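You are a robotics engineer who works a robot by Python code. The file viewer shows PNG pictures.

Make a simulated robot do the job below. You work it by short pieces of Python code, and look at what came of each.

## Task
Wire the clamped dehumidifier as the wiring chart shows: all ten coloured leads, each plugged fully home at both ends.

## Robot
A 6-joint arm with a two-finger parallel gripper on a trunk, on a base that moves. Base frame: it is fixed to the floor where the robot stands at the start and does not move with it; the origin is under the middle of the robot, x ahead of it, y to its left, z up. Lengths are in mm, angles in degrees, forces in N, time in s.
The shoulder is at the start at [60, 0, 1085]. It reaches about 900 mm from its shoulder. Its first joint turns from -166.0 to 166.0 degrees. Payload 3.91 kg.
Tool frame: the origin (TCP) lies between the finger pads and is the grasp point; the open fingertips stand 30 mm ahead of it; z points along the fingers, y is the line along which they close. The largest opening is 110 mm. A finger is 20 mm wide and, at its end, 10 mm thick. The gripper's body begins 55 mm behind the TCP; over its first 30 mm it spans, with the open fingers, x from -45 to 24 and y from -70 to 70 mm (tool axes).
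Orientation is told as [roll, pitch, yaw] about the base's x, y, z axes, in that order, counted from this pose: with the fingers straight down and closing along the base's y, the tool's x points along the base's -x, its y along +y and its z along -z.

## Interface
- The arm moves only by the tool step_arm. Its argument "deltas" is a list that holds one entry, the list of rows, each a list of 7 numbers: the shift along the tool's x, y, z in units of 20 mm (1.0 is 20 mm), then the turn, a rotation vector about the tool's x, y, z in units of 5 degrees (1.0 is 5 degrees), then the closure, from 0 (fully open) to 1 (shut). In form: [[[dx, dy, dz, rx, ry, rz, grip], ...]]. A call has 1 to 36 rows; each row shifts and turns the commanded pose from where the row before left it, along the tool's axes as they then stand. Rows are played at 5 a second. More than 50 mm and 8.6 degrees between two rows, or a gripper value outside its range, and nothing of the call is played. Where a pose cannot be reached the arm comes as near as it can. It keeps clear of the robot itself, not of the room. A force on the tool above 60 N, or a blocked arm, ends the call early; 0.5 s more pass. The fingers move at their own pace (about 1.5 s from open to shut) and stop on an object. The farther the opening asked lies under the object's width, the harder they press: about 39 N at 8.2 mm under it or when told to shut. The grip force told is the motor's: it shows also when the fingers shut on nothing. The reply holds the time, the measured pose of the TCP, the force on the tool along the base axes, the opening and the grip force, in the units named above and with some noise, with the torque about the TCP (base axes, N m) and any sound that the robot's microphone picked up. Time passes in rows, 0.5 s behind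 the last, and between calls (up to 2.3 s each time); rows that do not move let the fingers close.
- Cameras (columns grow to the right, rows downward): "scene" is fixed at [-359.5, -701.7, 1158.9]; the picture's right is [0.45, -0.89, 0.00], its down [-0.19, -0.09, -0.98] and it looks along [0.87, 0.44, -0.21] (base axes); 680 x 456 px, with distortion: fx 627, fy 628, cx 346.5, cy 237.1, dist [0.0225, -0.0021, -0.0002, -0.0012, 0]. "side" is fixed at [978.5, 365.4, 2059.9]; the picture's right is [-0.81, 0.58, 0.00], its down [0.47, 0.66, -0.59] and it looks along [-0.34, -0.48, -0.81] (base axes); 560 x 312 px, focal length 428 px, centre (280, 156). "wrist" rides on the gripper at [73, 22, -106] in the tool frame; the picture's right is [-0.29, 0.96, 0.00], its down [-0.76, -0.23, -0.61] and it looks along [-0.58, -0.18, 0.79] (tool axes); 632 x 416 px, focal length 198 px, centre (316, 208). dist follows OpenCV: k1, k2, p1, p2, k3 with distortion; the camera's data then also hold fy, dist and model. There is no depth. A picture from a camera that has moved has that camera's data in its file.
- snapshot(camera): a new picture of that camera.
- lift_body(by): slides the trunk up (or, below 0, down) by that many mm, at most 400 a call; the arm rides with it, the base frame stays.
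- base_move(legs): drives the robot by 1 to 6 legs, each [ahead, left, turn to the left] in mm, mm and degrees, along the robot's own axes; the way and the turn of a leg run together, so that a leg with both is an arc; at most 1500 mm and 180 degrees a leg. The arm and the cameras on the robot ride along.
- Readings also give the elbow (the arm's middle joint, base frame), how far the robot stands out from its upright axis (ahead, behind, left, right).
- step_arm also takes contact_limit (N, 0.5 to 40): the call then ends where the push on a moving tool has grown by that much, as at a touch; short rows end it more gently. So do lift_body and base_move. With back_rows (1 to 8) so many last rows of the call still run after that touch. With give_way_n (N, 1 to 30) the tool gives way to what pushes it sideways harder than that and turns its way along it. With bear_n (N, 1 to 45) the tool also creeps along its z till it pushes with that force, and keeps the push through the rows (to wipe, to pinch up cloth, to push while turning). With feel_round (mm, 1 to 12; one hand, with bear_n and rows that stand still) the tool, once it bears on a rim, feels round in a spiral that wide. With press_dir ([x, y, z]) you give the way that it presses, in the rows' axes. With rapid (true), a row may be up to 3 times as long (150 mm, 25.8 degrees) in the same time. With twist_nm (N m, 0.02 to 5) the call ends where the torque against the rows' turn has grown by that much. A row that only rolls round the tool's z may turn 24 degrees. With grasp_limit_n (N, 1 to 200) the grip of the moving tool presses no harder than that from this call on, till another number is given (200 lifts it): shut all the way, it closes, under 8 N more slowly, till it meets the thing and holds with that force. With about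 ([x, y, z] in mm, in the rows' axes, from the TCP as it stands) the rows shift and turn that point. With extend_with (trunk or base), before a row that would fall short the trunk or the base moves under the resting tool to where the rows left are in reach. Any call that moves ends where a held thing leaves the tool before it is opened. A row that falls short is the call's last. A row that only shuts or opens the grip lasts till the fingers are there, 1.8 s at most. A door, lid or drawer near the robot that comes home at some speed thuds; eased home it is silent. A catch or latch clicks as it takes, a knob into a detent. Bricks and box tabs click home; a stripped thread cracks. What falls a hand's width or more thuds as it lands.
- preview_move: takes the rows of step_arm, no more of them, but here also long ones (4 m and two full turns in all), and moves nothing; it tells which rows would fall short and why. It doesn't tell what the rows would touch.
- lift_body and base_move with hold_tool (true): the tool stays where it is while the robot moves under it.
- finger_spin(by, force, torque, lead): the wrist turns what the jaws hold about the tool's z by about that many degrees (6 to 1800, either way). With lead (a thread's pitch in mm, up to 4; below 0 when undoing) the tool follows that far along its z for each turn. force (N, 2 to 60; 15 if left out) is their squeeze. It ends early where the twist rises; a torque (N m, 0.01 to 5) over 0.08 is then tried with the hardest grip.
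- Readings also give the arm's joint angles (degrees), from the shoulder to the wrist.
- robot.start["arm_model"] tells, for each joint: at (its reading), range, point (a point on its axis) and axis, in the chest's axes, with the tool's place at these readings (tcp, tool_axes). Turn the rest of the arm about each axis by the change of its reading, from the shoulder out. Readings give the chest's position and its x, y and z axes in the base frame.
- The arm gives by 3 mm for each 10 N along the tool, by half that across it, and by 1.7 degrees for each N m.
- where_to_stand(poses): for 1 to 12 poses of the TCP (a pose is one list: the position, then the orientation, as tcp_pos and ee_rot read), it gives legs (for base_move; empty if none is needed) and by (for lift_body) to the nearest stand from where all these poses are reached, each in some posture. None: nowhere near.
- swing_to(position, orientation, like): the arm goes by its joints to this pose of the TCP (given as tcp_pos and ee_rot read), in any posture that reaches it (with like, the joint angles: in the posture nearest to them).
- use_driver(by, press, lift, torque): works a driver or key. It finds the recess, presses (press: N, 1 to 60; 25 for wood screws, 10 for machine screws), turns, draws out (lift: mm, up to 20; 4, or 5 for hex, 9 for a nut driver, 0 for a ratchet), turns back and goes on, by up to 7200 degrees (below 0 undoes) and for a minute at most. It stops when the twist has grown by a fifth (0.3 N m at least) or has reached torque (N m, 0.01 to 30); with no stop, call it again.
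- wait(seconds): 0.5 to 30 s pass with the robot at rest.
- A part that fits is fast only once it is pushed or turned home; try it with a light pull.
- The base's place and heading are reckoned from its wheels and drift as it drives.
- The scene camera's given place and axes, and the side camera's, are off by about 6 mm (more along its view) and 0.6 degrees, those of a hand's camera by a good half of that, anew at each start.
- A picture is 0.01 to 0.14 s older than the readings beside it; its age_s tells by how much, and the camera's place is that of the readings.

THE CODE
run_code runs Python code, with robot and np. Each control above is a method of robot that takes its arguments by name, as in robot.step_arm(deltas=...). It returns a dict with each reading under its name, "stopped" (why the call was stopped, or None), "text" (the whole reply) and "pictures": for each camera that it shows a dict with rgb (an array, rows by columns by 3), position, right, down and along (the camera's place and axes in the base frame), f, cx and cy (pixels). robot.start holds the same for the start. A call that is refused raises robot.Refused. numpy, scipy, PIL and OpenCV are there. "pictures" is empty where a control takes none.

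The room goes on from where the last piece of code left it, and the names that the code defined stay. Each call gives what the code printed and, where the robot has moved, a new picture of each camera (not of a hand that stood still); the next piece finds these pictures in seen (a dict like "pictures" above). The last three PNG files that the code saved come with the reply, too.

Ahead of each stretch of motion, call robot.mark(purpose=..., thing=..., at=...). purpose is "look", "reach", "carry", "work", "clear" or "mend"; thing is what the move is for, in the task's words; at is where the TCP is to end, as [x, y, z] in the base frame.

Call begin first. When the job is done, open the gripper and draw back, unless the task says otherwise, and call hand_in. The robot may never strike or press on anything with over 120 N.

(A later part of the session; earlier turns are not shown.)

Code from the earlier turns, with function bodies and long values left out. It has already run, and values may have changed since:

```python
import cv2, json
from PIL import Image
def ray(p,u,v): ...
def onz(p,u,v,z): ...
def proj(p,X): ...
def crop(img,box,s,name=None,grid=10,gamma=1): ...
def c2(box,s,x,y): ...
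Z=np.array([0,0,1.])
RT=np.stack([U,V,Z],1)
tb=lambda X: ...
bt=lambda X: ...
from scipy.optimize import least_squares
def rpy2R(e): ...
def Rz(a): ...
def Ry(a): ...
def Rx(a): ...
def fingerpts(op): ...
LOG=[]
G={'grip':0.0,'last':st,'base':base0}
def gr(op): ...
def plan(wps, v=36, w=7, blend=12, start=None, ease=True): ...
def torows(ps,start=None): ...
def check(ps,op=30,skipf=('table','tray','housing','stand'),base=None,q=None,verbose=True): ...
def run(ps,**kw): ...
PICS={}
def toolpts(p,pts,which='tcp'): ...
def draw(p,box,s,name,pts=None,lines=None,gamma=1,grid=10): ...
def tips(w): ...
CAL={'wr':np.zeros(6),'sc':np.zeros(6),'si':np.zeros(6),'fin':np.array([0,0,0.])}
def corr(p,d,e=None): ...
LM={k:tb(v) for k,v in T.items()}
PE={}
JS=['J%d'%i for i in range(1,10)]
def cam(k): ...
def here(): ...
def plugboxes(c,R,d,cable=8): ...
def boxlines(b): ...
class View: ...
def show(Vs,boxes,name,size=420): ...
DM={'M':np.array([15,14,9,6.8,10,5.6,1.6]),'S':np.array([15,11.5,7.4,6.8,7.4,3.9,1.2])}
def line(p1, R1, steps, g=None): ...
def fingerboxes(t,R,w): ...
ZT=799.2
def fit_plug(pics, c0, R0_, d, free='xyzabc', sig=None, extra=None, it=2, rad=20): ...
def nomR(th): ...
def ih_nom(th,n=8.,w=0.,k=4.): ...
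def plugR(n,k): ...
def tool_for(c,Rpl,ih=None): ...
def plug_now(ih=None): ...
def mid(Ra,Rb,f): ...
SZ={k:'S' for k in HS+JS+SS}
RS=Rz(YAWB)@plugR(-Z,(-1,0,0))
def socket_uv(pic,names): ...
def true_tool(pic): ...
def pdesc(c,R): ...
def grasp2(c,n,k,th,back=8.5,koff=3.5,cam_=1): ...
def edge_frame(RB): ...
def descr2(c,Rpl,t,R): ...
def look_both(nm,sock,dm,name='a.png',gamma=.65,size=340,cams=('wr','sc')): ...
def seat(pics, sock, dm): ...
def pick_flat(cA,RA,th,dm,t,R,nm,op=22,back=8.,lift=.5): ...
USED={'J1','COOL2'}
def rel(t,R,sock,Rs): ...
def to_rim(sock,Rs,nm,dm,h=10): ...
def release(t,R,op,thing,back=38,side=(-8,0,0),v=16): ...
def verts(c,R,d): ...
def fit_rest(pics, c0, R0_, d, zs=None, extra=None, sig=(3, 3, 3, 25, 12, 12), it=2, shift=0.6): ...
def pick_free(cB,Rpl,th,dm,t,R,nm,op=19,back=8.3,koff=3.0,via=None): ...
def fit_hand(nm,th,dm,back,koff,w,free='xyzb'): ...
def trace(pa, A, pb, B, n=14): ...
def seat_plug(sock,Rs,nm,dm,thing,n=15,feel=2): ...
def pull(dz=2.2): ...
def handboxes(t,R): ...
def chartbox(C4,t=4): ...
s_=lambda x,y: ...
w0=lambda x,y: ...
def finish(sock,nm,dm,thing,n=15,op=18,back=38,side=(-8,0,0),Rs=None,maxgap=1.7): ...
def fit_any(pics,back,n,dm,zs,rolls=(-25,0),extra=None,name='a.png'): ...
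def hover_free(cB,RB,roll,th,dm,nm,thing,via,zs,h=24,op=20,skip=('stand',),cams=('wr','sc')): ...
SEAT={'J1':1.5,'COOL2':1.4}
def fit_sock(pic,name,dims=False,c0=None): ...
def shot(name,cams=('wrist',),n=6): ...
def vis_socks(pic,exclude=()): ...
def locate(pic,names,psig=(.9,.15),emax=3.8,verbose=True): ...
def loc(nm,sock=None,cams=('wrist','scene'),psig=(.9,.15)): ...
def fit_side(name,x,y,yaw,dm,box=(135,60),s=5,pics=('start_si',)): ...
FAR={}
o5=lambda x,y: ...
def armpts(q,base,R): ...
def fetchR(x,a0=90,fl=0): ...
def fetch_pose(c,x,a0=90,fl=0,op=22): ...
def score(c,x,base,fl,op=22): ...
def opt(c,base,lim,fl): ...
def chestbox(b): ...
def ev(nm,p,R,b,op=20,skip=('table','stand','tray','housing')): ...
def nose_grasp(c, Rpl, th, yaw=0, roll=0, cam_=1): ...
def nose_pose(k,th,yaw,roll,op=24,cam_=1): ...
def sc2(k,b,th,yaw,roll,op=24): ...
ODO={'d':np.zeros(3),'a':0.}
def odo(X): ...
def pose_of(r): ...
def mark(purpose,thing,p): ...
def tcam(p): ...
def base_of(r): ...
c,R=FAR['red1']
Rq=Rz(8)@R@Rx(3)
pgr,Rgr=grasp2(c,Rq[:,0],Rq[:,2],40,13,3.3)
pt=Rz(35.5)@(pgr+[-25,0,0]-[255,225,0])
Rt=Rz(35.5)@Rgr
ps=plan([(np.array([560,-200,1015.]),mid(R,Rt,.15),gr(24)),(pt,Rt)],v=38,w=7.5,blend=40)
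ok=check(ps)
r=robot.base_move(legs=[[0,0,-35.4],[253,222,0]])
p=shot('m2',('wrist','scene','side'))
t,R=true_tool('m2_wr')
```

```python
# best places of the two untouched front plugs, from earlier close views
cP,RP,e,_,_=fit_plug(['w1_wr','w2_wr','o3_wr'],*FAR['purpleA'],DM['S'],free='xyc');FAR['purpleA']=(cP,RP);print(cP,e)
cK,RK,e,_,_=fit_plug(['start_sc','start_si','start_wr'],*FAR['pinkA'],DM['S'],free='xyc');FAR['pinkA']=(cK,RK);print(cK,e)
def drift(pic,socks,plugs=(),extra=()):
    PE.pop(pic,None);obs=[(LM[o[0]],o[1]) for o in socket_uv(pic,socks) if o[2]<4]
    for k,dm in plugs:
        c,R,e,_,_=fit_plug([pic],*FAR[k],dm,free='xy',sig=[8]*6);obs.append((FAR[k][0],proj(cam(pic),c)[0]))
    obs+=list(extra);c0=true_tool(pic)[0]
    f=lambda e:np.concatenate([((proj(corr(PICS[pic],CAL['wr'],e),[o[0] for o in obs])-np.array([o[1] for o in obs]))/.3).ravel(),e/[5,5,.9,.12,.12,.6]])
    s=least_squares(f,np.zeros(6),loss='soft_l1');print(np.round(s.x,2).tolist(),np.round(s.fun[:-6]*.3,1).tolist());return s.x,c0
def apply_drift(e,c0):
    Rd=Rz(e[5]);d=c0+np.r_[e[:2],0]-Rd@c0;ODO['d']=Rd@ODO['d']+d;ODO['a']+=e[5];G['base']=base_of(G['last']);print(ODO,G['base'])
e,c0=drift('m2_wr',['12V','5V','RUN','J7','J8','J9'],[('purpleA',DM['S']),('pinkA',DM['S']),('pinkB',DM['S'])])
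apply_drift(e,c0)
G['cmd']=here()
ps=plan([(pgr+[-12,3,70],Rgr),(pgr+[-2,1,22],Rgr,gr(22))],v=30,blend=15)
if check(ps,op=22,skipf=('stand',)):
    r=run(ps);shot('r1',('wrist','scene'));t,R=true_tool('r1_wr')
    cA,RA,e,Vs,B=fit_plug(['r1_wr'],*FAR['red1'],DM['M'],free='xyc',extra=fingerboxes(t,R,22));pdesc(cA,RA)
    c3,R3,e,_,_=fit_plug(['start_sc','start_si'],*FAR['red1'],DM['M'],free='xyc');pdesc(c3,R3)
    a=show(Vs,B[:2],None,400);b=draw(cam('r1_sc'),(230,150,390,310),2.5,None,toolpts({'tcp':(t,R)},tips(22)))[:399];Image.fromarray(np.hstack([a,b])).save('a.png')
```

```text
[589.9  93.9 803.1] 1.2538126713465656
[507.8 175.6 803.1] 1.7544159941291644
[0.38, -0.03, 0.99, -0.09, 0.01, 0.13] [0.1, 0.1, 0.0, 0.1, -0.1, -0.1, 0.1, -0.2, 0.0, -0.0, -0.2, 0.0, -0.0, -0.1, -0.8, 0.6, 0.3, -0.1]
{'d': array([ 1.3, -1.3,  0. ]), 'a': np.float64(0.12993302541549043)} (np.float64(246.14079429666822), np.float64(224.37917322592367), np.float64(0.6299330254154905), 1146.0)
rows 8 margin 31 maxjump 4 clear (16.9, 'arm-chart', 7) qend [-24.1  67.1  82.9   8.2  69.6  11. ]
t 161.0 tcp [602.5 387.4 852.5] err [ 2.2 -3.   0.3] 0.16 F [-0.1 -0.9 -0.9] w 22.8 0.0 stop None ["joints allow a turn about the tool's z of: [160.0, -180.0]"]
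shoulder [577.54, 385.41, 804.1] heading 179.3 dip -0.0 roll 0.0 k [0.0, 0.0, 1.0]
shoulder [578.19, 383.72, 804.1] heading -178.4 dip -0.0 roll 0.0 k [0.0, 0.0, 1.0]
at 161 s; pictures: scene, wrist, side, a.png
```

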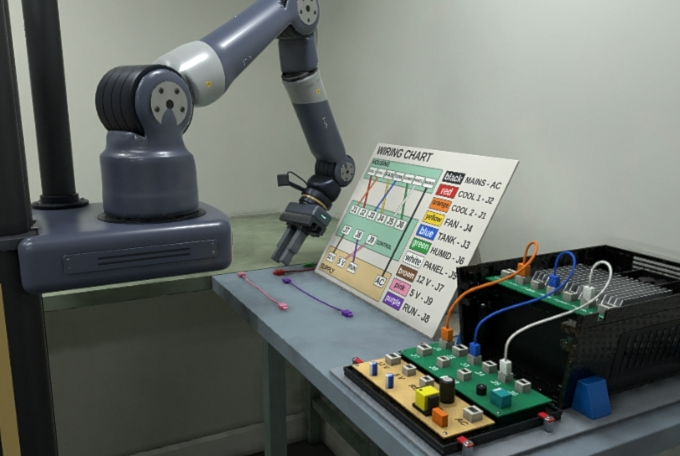

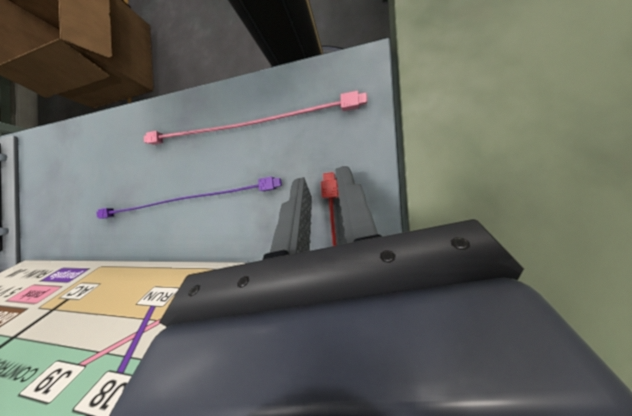

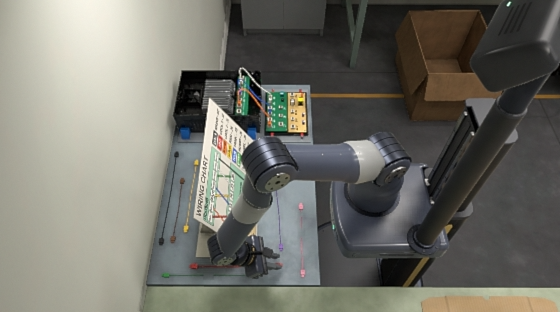

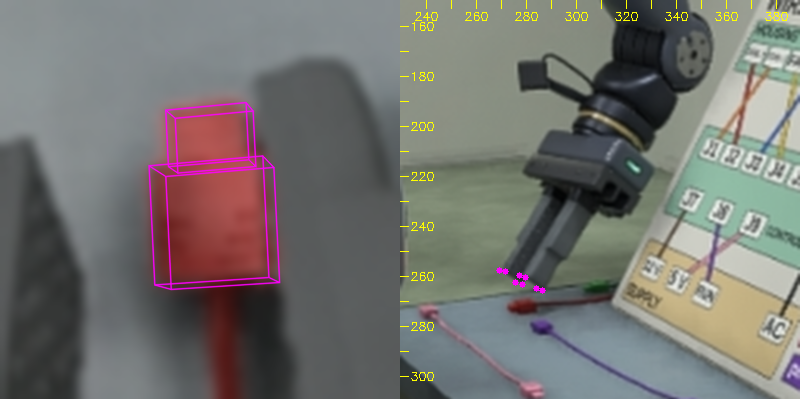

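```python
Rq=Rz(188)@Rx(2.5);THR=41
pg,Rg=grasp2(cA+[0,-.3,0],Rq[:,0],Rq[:,2],THR,12.3,3.5);G['cmd']=(t,R)
ps=line(pg,Rg,[4,5,5,4,2.5,1.5,.8,.5],gr(22));assert check(ps,op=22,skipf=('table',))
r=run(ps+[ps[-1]],contact_limit=2)
p0,R_=G['cmd'];up=[0,0,.4] if r['stopped'] else [0,0,0]
r=run([(p0+up,R_,1.0)]*3)
ih=fit_hand('r2',THR,DM['M'],12.3,3.5,r['gripper_width'],free='xyzc')
```

```text
rows 8 margin 46 maxjump 1 clear (5.3, 'arm-chart', 7) qend [-23.3  71.   80.6   9.2  69.   10.4]
t 163.0 tcp [601.1 390.7 832.7] err [-0.5  1.1  2.9] 0.3 F [0.7 0.2 0.2] w 22.8 0.1 stop None ["joints allow a turn about the tool's z of: [160.0, -180.0]"]
t 164.0 tcp [600.5 390.8 833.1] err [-1.   1.2  3.3] 0.31 F [-0.3  0.2  1. ] w 13.1 38.4 stop None ['mean force: [0.0, 0.25, 1.24]', "joints allow a turn about the tool's z of: [160.0, -180.0]"]
fit [577.5 386.2 803. ] 2.14
theta 41.0 shoulder from C1 [12.53, -0.47, 0.14] y in plug axes [-0.071, -0.997, 0.0]
at 164 s; pictures: scene, wrist, side, a.png
```

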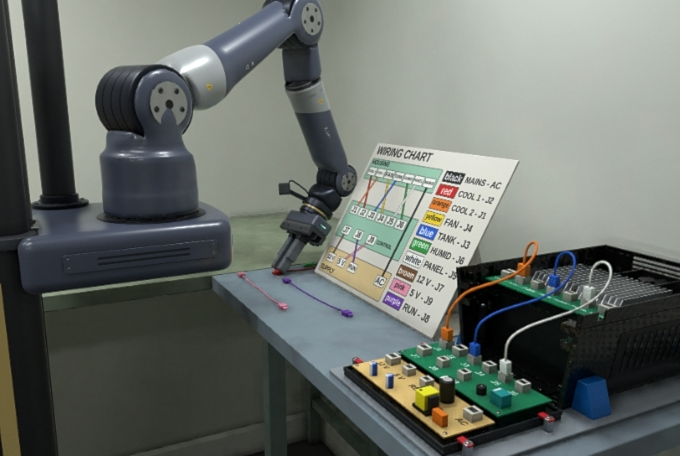

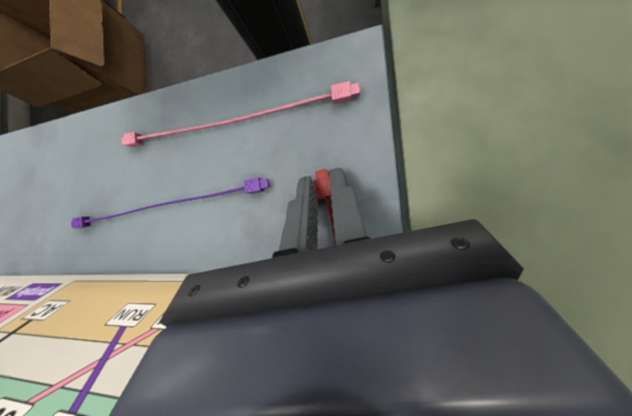

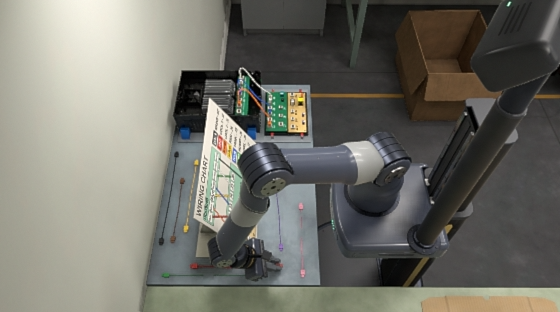

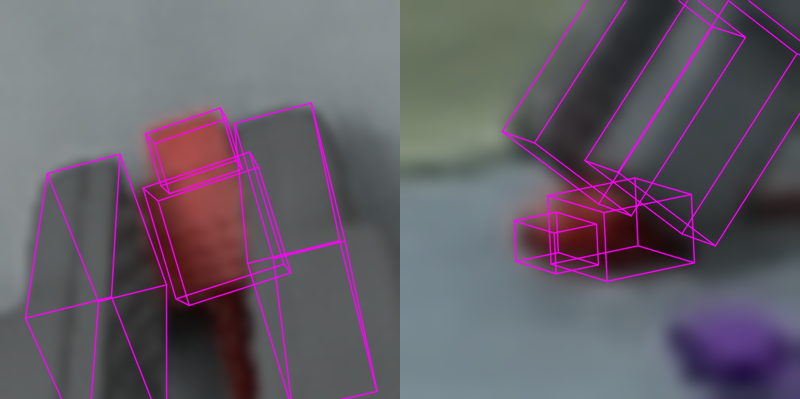

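```python
mark('mend','red lead',pg)
t,R=true_tool('r2_wr');G['cmd']=(t,R)
r=run([(t,R,gr(20))]);p1=t+np.array([-.6,0,-5.5])
r=run(line(p1,R,[1,1,.8,.7,.6,.5,.5,.4])+[(p1,R,gr(20))],contact_limit=1.5)
p0,R_=G['cmd'];up=[0,0,.5] if r['stopped'] else [0,0,0]
r=run([(p0+up,R_,1.0)]*3)
ih=fit_hand('r3',THR,DM['M'],12,4,r['gripper_width'],free='xyzc');t,R=true_tool('r3_wr');print((fingerpts(14)@R.T+t)[:,2].min()-ZT)
```

```text
t 164.6 tcp [601.  390.7 832.3] err [-0.8  0.4  0.2] 0.12 F [-0.3 -0.8  0.1] w 20.3 0.1 stop None ['mean force: [0.0, -0.06, 1.07]', "joints allow a turn about the tool's z of: [160.0, -180.0]"]
t 166.1 tcp [602.6 389.4 829.7] err [ 1.4 -0.9  3.1] 0.12 F [ 0.8 -0.3  0.2] w 20.3 0.0 stop stopped in row 5: the force on the tool changed by as much as was asked; the commanded pose now lies on the row's line, as far along as the tool got ["joints allow a turn about the tool's z of: [160.0, -180.0]", "stopped in row 5: the force on the tool changed by as much as was asked; the commanded pose now lies on the row's line, as far along as the tool got"]
t 167.1 tcp [601.8 392.  830.5] err [-0.9  2.6  0.3] 0.18 F [ 0.1  0.6 -0.2] w 13.1 38.7 stop None ['mean force: [0.27, 0.03, 0.0]', "joints allow a turn about the tool's z of: [160.0, -180.0]"]
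fit [576.1 387.4 802.8] 1.75
theta 41.0 shoulder from C1 [13.37, -1.3, 2.02] y in plug axes [-0.165, -0.986, 0.0]
0.8537182786808444
at 167 s; pictures: scene, wrist, side, a.png
```

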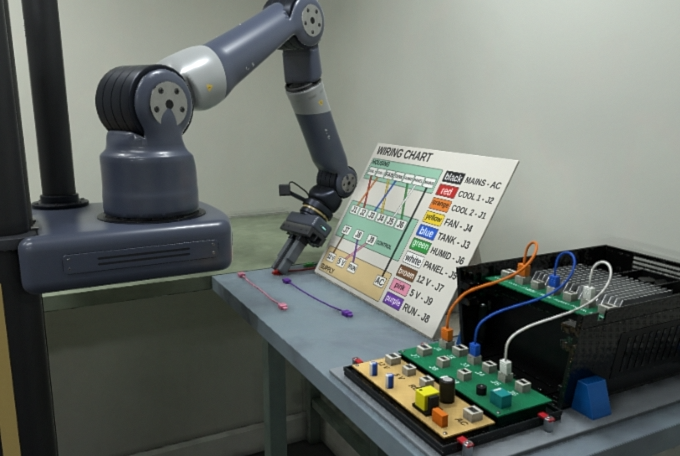

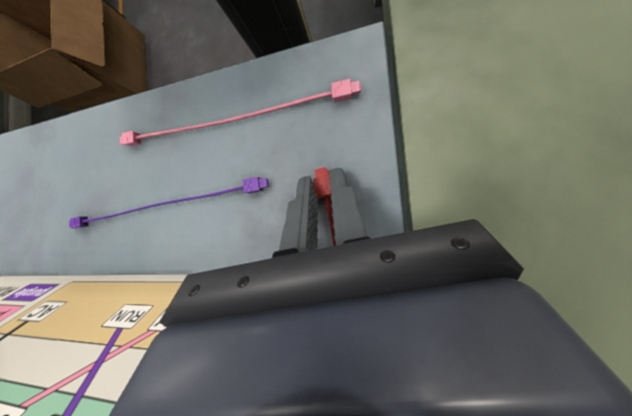

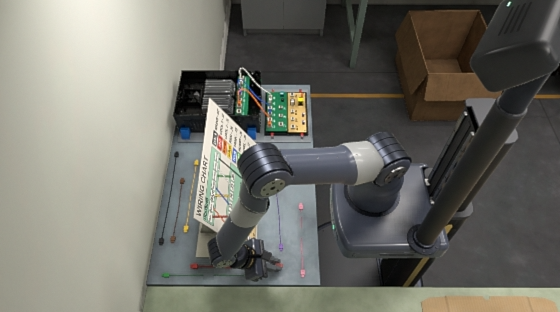

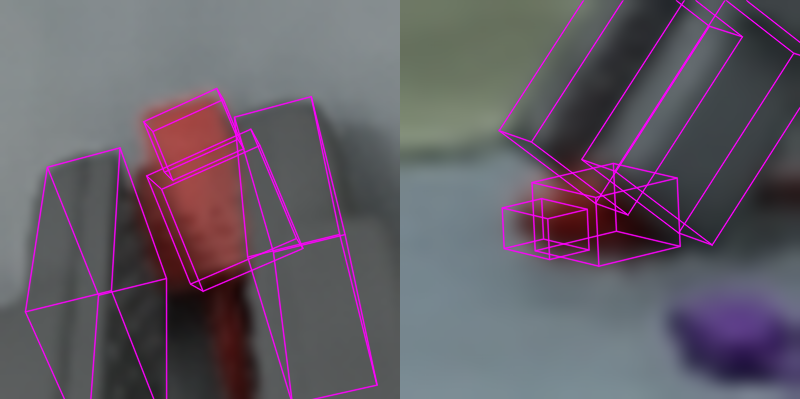

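```python
shot('r3',('side',))
def shift(a,b,box):
    x0,y0,x1,y1=box;g=lambda p:cv2.cvtColor(p['rgb'][y0:y1,x0:x1],cv2.COLOR_RGB2GRAY).astype(np.float32)
    M=np.eye(2,3,dtype=np.float32);cc,M=cv2.findTransformECC(g(a),g(b),M,cv2.MOTION_TRANSLATION);return np.round(M[:,2],2).tolist()
print('chart shift px',shift(PICS['start_sc'],PICS['r3_sc'],(372,150,440,200)),shift(PICS['start_sc'],PICS['r3_sc'],(325,240,400,290)))
a=crop(PICS['r2_wr']['rgb'],(298,158,352,218),10,gamma=.7);b=crop(PICS['r3_wr']['rgb'],(298,158,352,218),10,gamma=.7);c=crop(PICS['r3_sc']['rgb'],(265,250,305,290),15,gamma=.7)
Image.fromarray(np.hstack([a,b,c])).save('a.png')
print([l.get('mean force') for l in LOG[-6:]])
```

```text
chart shift px [-0.009999999776482582, 0.03999999910593033] [0.07000000029802322, 0.07000000029802322]
[None, None, [0.0, 0.25, 1.24], [0.0, -0.06, 1.07], None, [0.27, 0.03, 0.0]]
at 167 s; pictures: a.png
```

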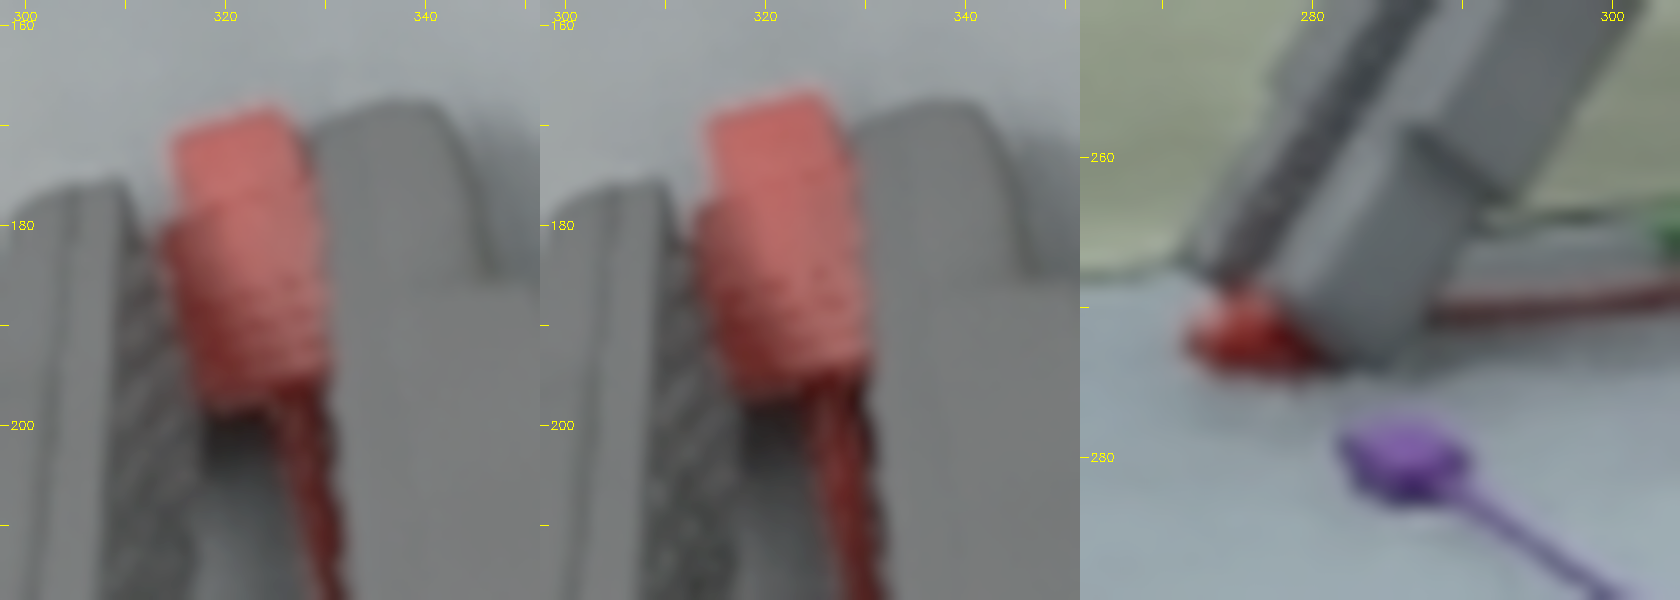

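```python
print('hand shift r2->r3 px',shift(PICS['r2_sc'],PICS['r3_sc'],(285,205,325,245)))
def n_from(pic,th,k,dm,pts_):
    p=cam(pic);t,R=true_tool(pic);N=R@nomR(th);C1=t+R@np.array([-10,0,30.])
    for nm,(u_,v_) in pts_.items():
        o,d=ray(p,u_,v_);o=N.T@(o-C1);d=N.T@d;kk=k+(dm[5] if nm=='nose' else dm[2])/2;X=o+d*(kk-o[2])/d[2]
        print(pic,nm,'n',round(X[0]+(-dm[3] if nm=='nose' else dm[0]),2),'w',round(X[1],2))
n_from('r3_wr',41,3.6,DM['M'],{'nose':c2((298,158),10,764-540,103),'back':c2((298,158),10,812-540,380)})
n_from('r2_wr',41,3.6,DM['M'],{'nose':c2((298,158),10,226,118),'back':c2((298,158),10,275,392)})
```

```text
hand shift r2->r3 px [0.17000000178813934, 1.2999999523162842]
r3_wr nose n 12.95 w -0.45
r3_wr back n 12.1 w 0.38
r2_wr nose n 11.75 w -0.35
r2_wr back n 11.15 w 0.36
at 167 s; pictures: none, as the robot has not moved
```

```python
IH=ih_nom(41,12.5,-.1,3.3);IH=(IH[0],IH[1]@Rz(-1.5))
G['cmd']=true_tool('r3_wr');t,R=G['cmd'];c,Rr=t+R@IH[0],R@IH[1]
RF=plugR((0,-1,0),Z);RN=plugR(-Z,(0,-1,0))
wps=[tool_for(c+[-6,2,35],Rr),tool_for([555,392,930],Rr),tool_for([545,392,1025],mid(Rr,RF,.15)),tool_for([545,350,1035],mid(Rr,RF,.75)),tool_for([545,250,1030],RF),tool_for([545,90,1005],mid(RF,RN,.55)),tool_for([548,-35,975],RN)]
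ps=plan(wps,v=26,w=6.5,blend=22)
ok=check(ps,op=14,skipf=('table','stand'));print(robot.preview_move(deltas=[torows(ps[:36])])['text'])
if ok:
    mark('carry','red lead',wps[-1][0]);r=run(ps);shot('r4',('wrist','scene','side'));print(plug_now()[0])
    a=crop(PICS['r4_sc']['rgb'],(280,170,480,370),3.5);b=crop(PICS['r4_si']['rgb'],(240,100,340,200),7);Image.fromarray(np.hstack([a,b])).save('a.png')
```

```text
rows 37 margin 11 maxjump 18 clear (8.1, 'arm-chart', 0) qend [  62.3   53.9   79.3   21.9   91.7 -160.8]
every row is in reach
t 175.4 tcp [ 548.6  -54.5 1000.1] err [ 1.3 -0.5 -1.4] 0.07 F [ 0.3 -0.9  0.1] w 13.1 38.7 stop None ["joints allow a turn about the tool's z of: [330.0, -10.0]"]
t 176.4 tcp [549.8 -60.7 998.2] err [ 2.3  0.2 -1.4] 0.24 F [ 0.   0.3 -0.9] w 13.1 39.0 stop None ["joints allow a turn about the tool's z of: [330.0, -10.0]"]
[549.4 -34.  974. ]
at 176 s; pictures: scene, wrist, side, a.png
```

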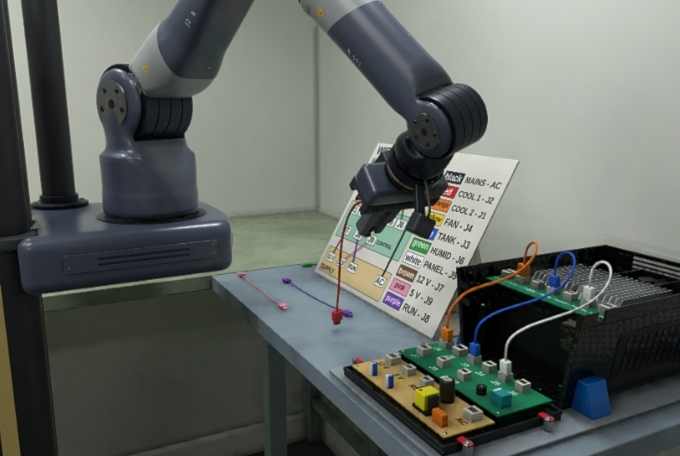

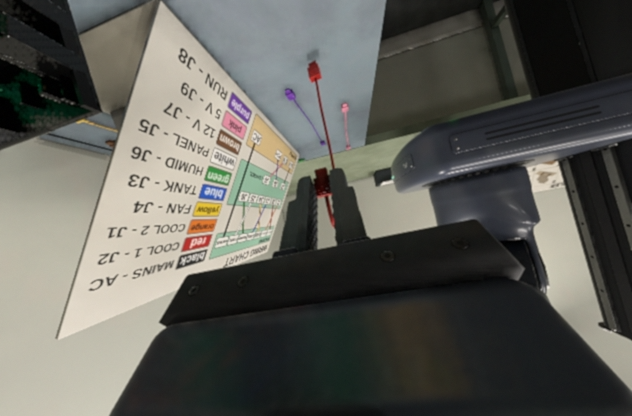

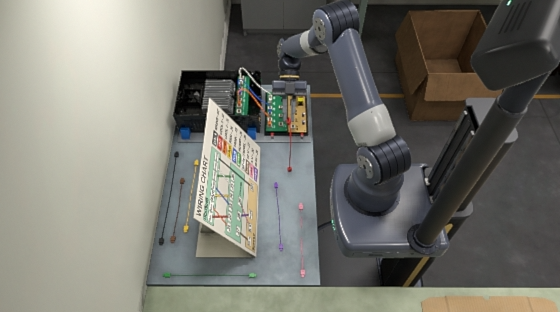

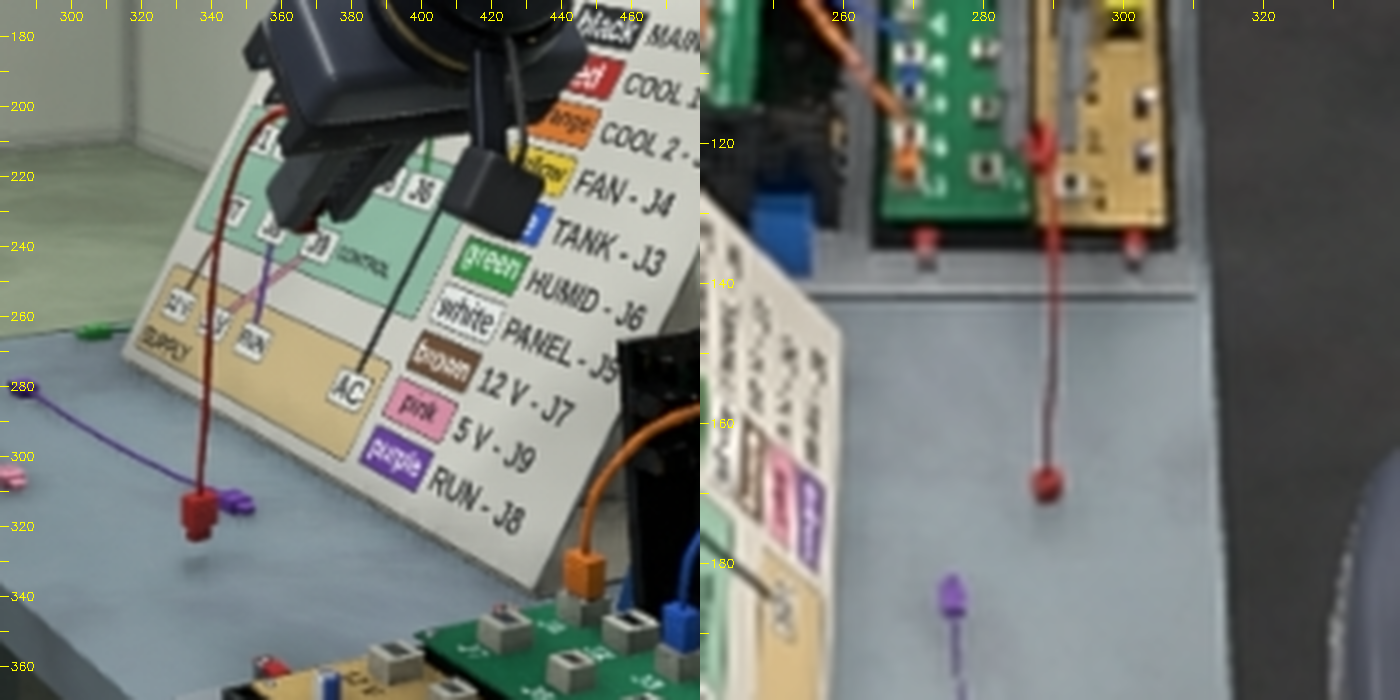

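```python
G['cmd']=true_tool('r4_wr')
wps=[tool_for([548,-50,952],RN),tool_for([548,-95,915],RN),tool_for([548,-135,888],mid(RN,RS,.15)),tool_for([575,-168,878],mid(RN,RS,.75)),tool_for(LM['J2']+[-2,0,26],RS)]
ps=plan(wps,v=17,w=7,blend=12)
if check(ps,op=14,skipf=('table','stand')):
    mark('carry','red lead',wps[-1][0]);r=run(ps)
    t,R=loc('r5','J2',('wrist','scene','side'),psig=(1.5,.2));rel(t,R,'J2',RS);G['cmd']=(t,R)
    a=crop(PICS['r5_sc']['rgb'],(310,260,530,400),4.5);b=draw(cam('r5_wr'),(250,100,400,240),4.5,None,[LM[k] for k in JS],gamma=.7);Image.fromarray(np.hstack([a,b])).save('a.png')
```

```text
rows 21 margin 10 maxjump 9 clear (33.2, 'finger-tray', 20) qend [  72.8   62.2   95.2   88.4   45.4 -151.4]
t 180.9 tcp [ 584.2 -170.9  888.9] err [-1.8 -1.4  1. ] 0.4 F [-0.2  0.2 -0.8] w 13.1 39.5 stop None ["joints allow a turn about the tool's z of: [320.0, -20.0]"]
pose error [-0.62, -0.19, -1.14, -0.01, -0.14, 0.0] n 11 of 12 res [0.4, 0.2, 1.2, 0.6, 0.3, 0.1, 0.1, 0.1, 0.2, 0.1, 0.0]
J2 plug - socket [-4.57, -1.46, 26.11] [-0.1  0.2  0. ]
at 181 s; pictures: scene, wrist, side, a.png
```

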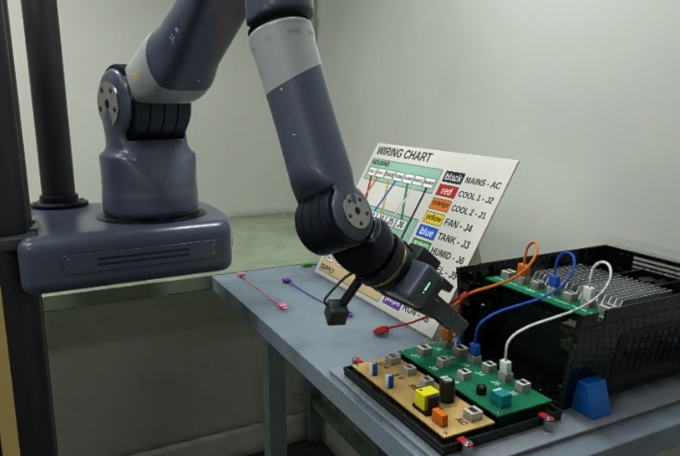

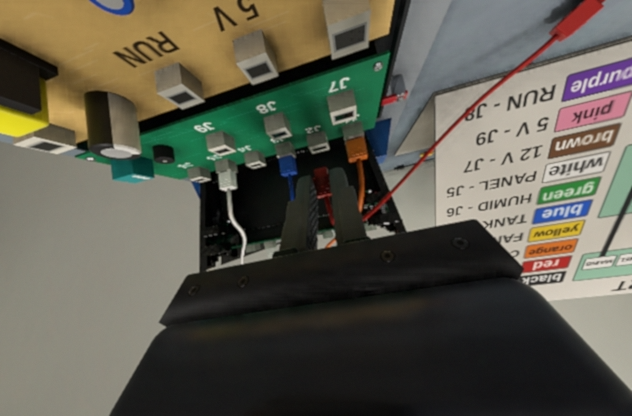

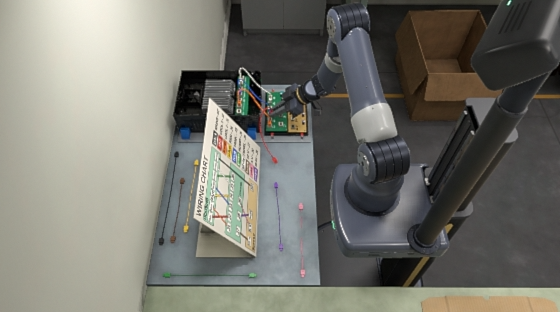

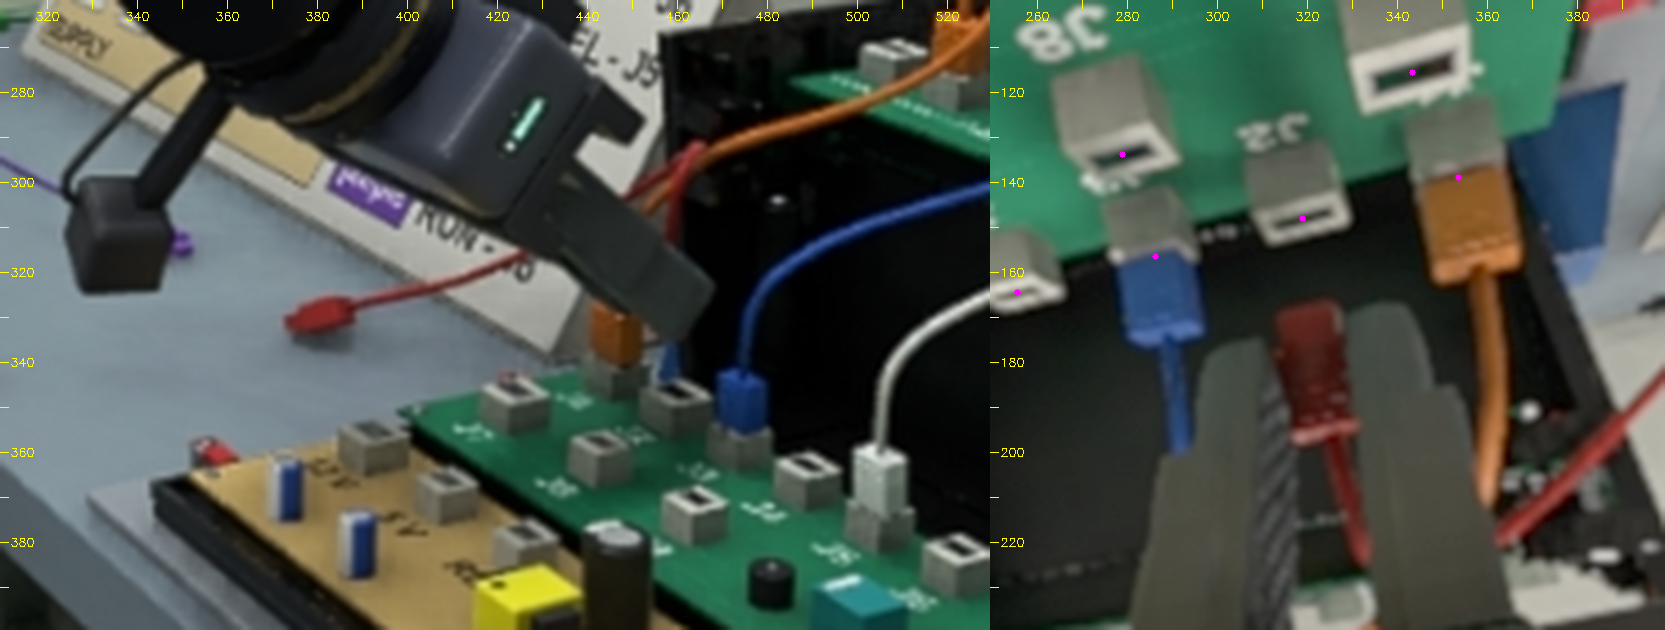

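```python
to_rim('J2',RS,'r6',DM['M'],h=10.5)
```

```text
t 182.4 tcp [ 589.6 -168.5  873.5] err [1.6 1.  1.1] 0.18 F [ 0.1 -0.5  0.4] w 13.1 39.1 stop None ["joints allow a turn about the tool's z of: [320.0, -20.0]"]
pose error [-0.99, 0.0, -0.51, -0.04, -0.09, -0.05] n 11 of 11 res [0.7, 0.1, 0.3, 0.7, 0.3, 0.1, 0.2, 0.0, 0.2, 0.2, 0.1]
J2 plug - socket [0.94, 0.85, 10.18] [ 0.1 -0.2  0.1]
at 183 s; pictures: scene, wrist, side, a.png
```

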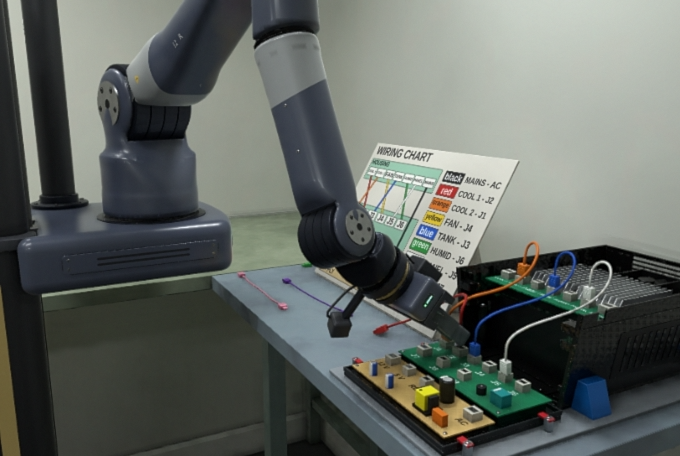

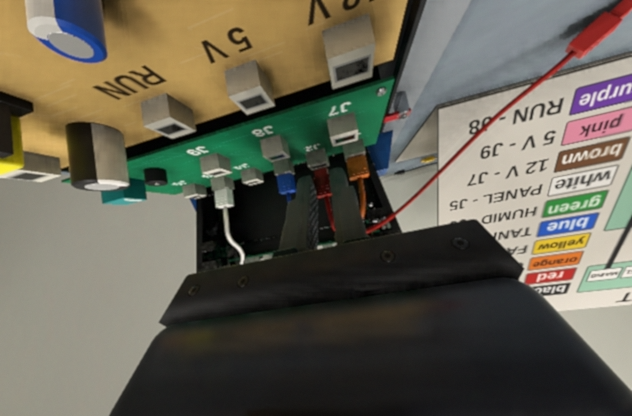

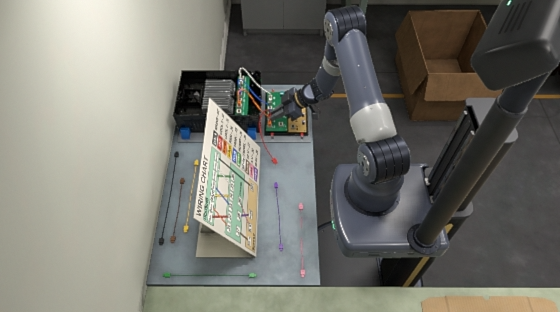

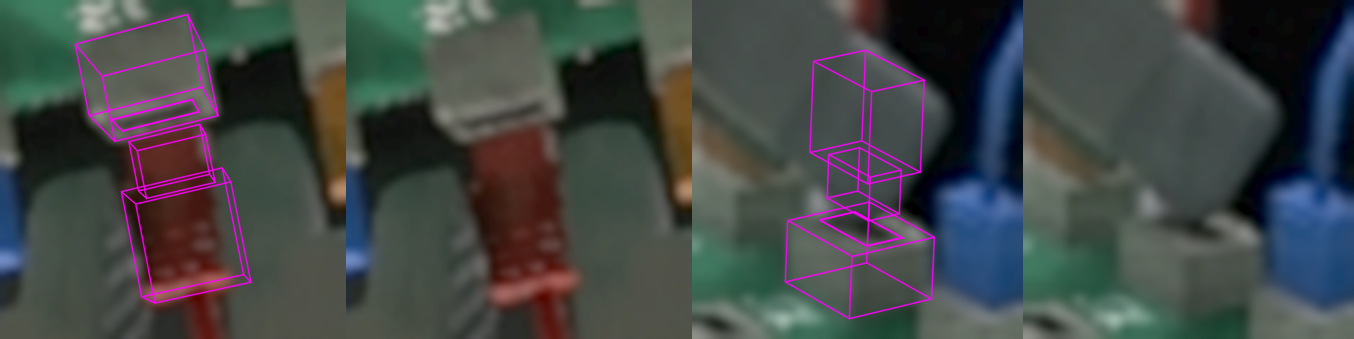

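```python
IH=(IH[0]+nomR(41)@np.array([0,.35,0]),IH[1]);rel(*G['cmd'],'J2',RS)
snap,d=seat_plug('J2',Ry(1.2)@RS,'r7',DM['M'],'red lead',n=24)
```

```text
J2 plug - socket [0.94, 0.5, 10.18] [ 0.1 -0.2  0.1]
t 185.2 tcp [ 590.2 -168.7  868. ] err [ 1.7  0.5 -0.4] 0.33 F [2.3 0.2 4.1] w 13.1 39.2 stop stopped in row 5: the force on the tool changed by as much as was asked; the commanded pose now lies on the row's line, as far along as the tool got ["joints allow a turn about the tool's z of: [320.0, -20.0]", "stopped in row 5: the force on the tool changed by as much as was asked; the commanded pose now lies on the row's line, as far along as the tool got"]
t 188.8 tcp [ 588.7 -171.3  862.9] err [-1.5 -2.7 -5.1] 2.5 F [-3.2  0.8  1.8] w 13.1 39.2 stop stopped in row 3: it sank and bears again, or is held from two sides; the commanded pose is now the measured one ['mean force: [1.3, -0.26, 10.01]', "joints allow a turn about the tool's z of: [320.0, -10.0]", 'the tool went since the first touch: [-1.3, 0.2, -5.8]', 'heard: snap', 'stopped in row 3: it sank and bears again, or is held from two sides; the commanded pose is now the measured one']
pose error [-0.67, -0.79, -0.47, 0.02, -0.01, -0.1] n 6 of 7 res [0.2, 0.3, 0.2, 0.1, 0.3, 0.1]
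J2 plug - socket [0.83, -0.77, 0.95] [ 0.4 -2.6  0.4]
at 189 s; pictures: scene, wrist, side, b.png
```

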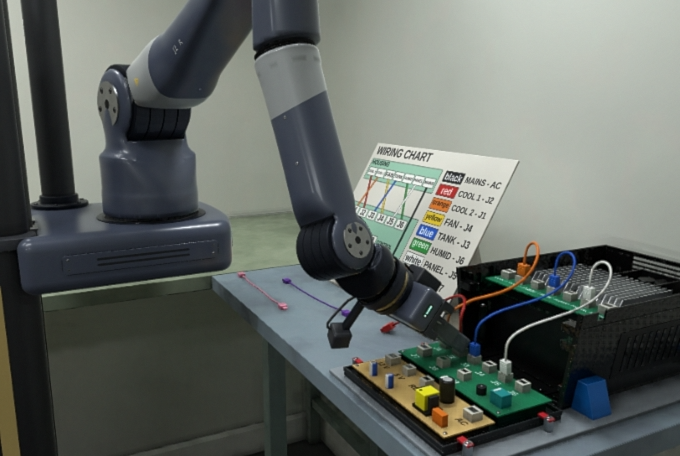

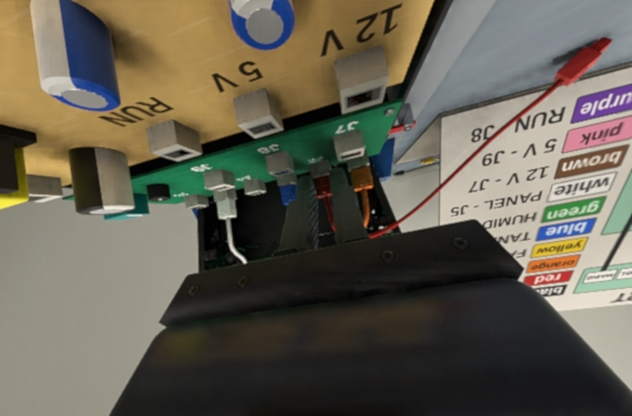

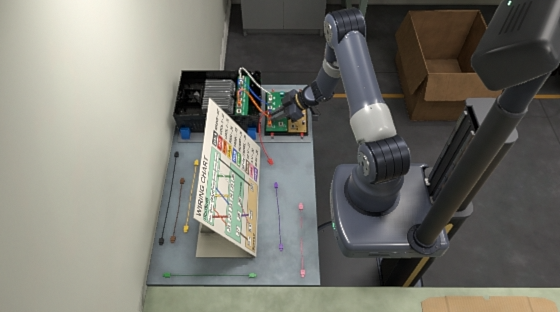

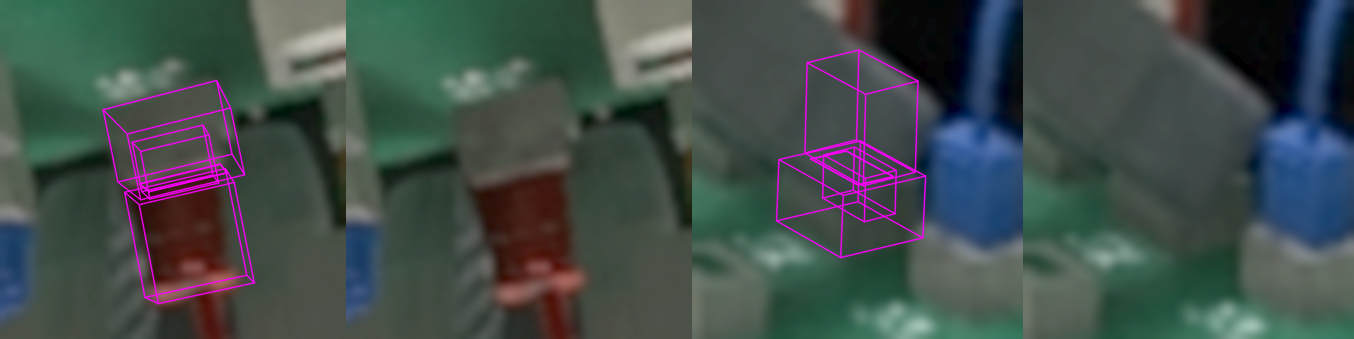

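```python
import inspect
mark('work','red lead',G['cmd'][0]+[0,0,2.4])
f=pull(2.4)
if f[2]<-1.2:
    t,R=G['cmd'];release(t-[0,0,1.7],R,19,'red lead',side=(-4,0,10));USED.add('J2')
    G['cmd']=loc('r8',None,('wrist','scene','side'))
    for s_,d_ in(('J1','M'),('J2','M'),('J3','S'),('J5','S')): print(s_,seat(['r8_wr'],s_,DM[d_]),seat(['r8_sc'],s_,DM[d_]))
    v=View(cam('r8_wr'),LM['J2']+[0,0,5],48);crop(v.p['rgb'],v.box,900//(v.box[2]-v.box[0]),'a.png',gamma=.7)
    v=View(cam('r8_sc'),LM['J2']+[0,0,5],58);crop(v.p['rgb'],v.box,900//(v.box[2]-v.box[0]),'b.png',gamma=.7)
```

```text
t 190.1 tcp [ 588.9 -171.3  863.1] err [ 0.7 -1.1 -1.5] 0.47 F [-2.3  1.3 -3. ] w 13.1 38.5 stop None ['mean force: [-0.83, 2.57, -2.53]', "joints allow a turn about the tool's z of: [320.0, -10.0]"]
pull force [-0.83, 2.57, -2.53]
t 192.1 tcp [ 556.3 -168.7  898.2] err [1.4 1.  1.1] 0.49 F [-0.2  0.1 -0.9] w 19.0 0.0 stop None ["joints allow a turn about the tool's z of: [320.0, -20.0]"]
pose error [-0.75, 0.34, 0.16, 0.01, -0.02, -0.02] n 12 of 13 res [0.4, 0.3, 0.5, 0.4, 0.6, 0.1, 0.1, 0.1, 0.1, 0.0, 0.0, 0.1]
J1 1.5 1.25
J2 0.75 0.0
J3 0.5 0.0
J5 0.75 0.0
at 192 s; pictures: scene, wrist, side, a.png, b.png
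```

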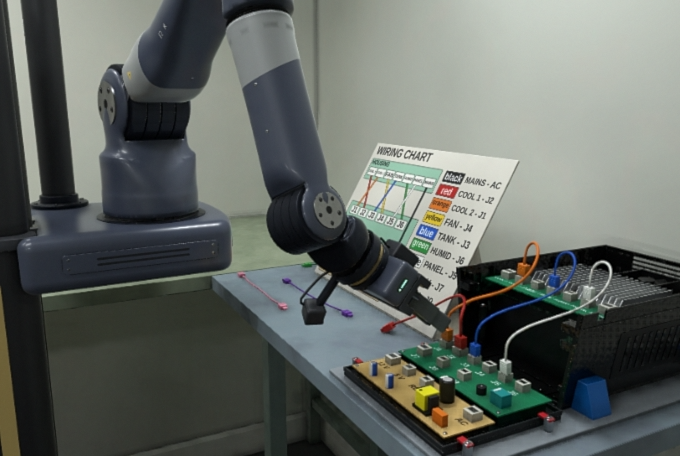

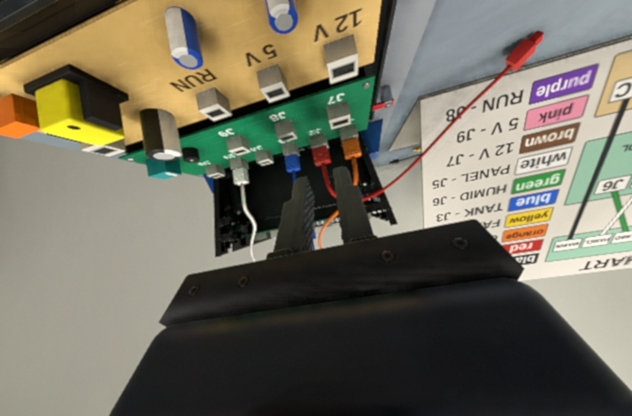

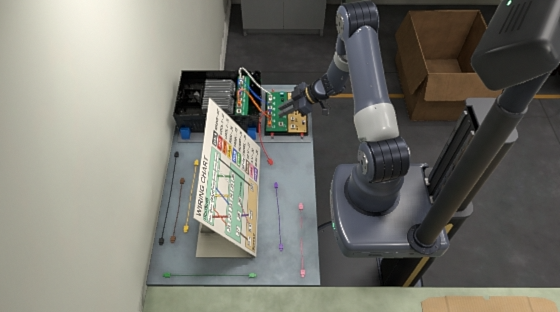

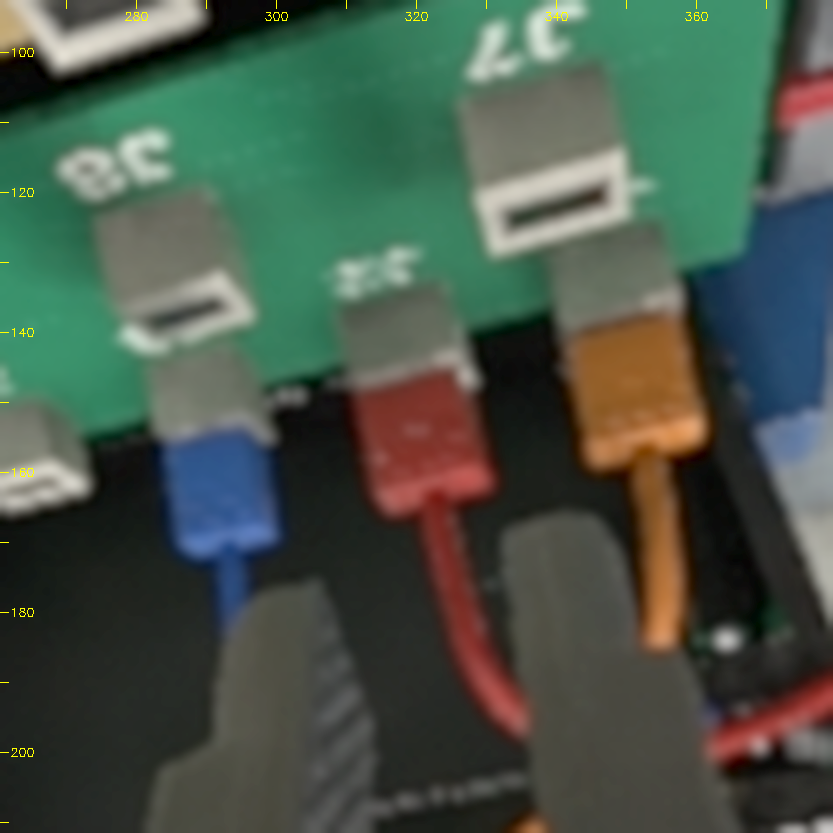

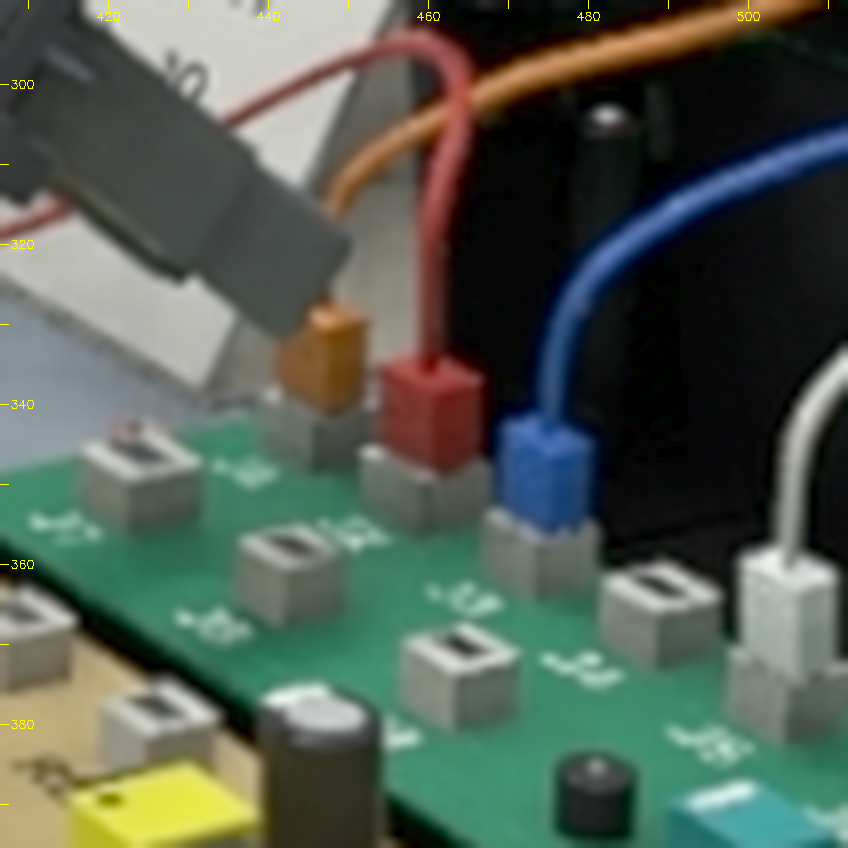

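```python
SEAT['J2']=0.
print(IH[0],IH[1]);descr2(*[x for x in (IH[0],IH[1])],np.zeros(3),np.eye(3))
IHo=ih_nom(53,8.3,0,3.0)
pg,Rg=tool_for(LM['J1']+[0,0,1.2],RS,IHo);print(pg,Rg,G['cmd'][0])
ph=pg-17*Rg[:,2]+[0,0,4]
ps=plan([(np.array([560,-146,892.]),Rg,gr(19)),(ph,Rg,gr(19))],v=14,blend=6)
print(check(ps,op=19))
mark('mend','orange lead',pg);r=run(ps,contact_limit=4)
t,R=loc('o20','J1');G['cmd']=(t,R);print(t-ph)
v=View(cam('o20_wr'),LM['J1']+[0,0,10],30);draw(v.p,v.box,800//(v.box[2]-v.box[0]),'a.png',lines=[l for b in fingerboxes(t,R,19)+plugboxes(LM['J1']+[0,0,1.2],RS,DM['M']) for l in boxlines(b)],gamma=.7);
print(seat(['o20_wr'],'J1',DM['M']),seat(['o20_wr'],'J2',DM['M']))
```

```text
[ 1.6 -0.2 35.7] [[ 0.8  0.   0.7]
 [ 0.  -1.   0. ]
 [ 0.7  0.  -0.8]]
theta 41.0 shoulder from C1 [12.5, 0.25, 3.3] y in plug axes [0.026, -1.0, 0.0]
[ 591.2 -141.1  864.6] [[-0.8  0.   0.6]
 [ 0.   1.  -0. ]
 [-0.6  0.  -0.8]] [ 555.2 -168.8  897.1]
rows 6 margin 20 maxjump 6 clear (26.3, 'finger-clampL1', 5) qend [  68.1   57.9   99.2   80.3   34.2 -140.4]
True
t 194.5 tcp [ 579.7 -142.6  882.2] err [-1.3 -1.6  0. ] 0.47 F [ 0.7 -0.3 -1.1] w 19.0 0.1 stop None ["joints allow a turn about the tool's z of: [310.0, -30.0]"]
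pose error [-0.77, 0.58, -0.26, 0.01, -0.0, -0.06] n 11 of 11 res [0.5, 0.1, 0.9, 0.0, 0.2, 0.1, 0.0, 0.0, 0.0, 0.1, 0.6]
[-1.2 -0.4 -1.8]
1.5 0.5
at 194 s; pictures: scene, wrist, side, a.png
```

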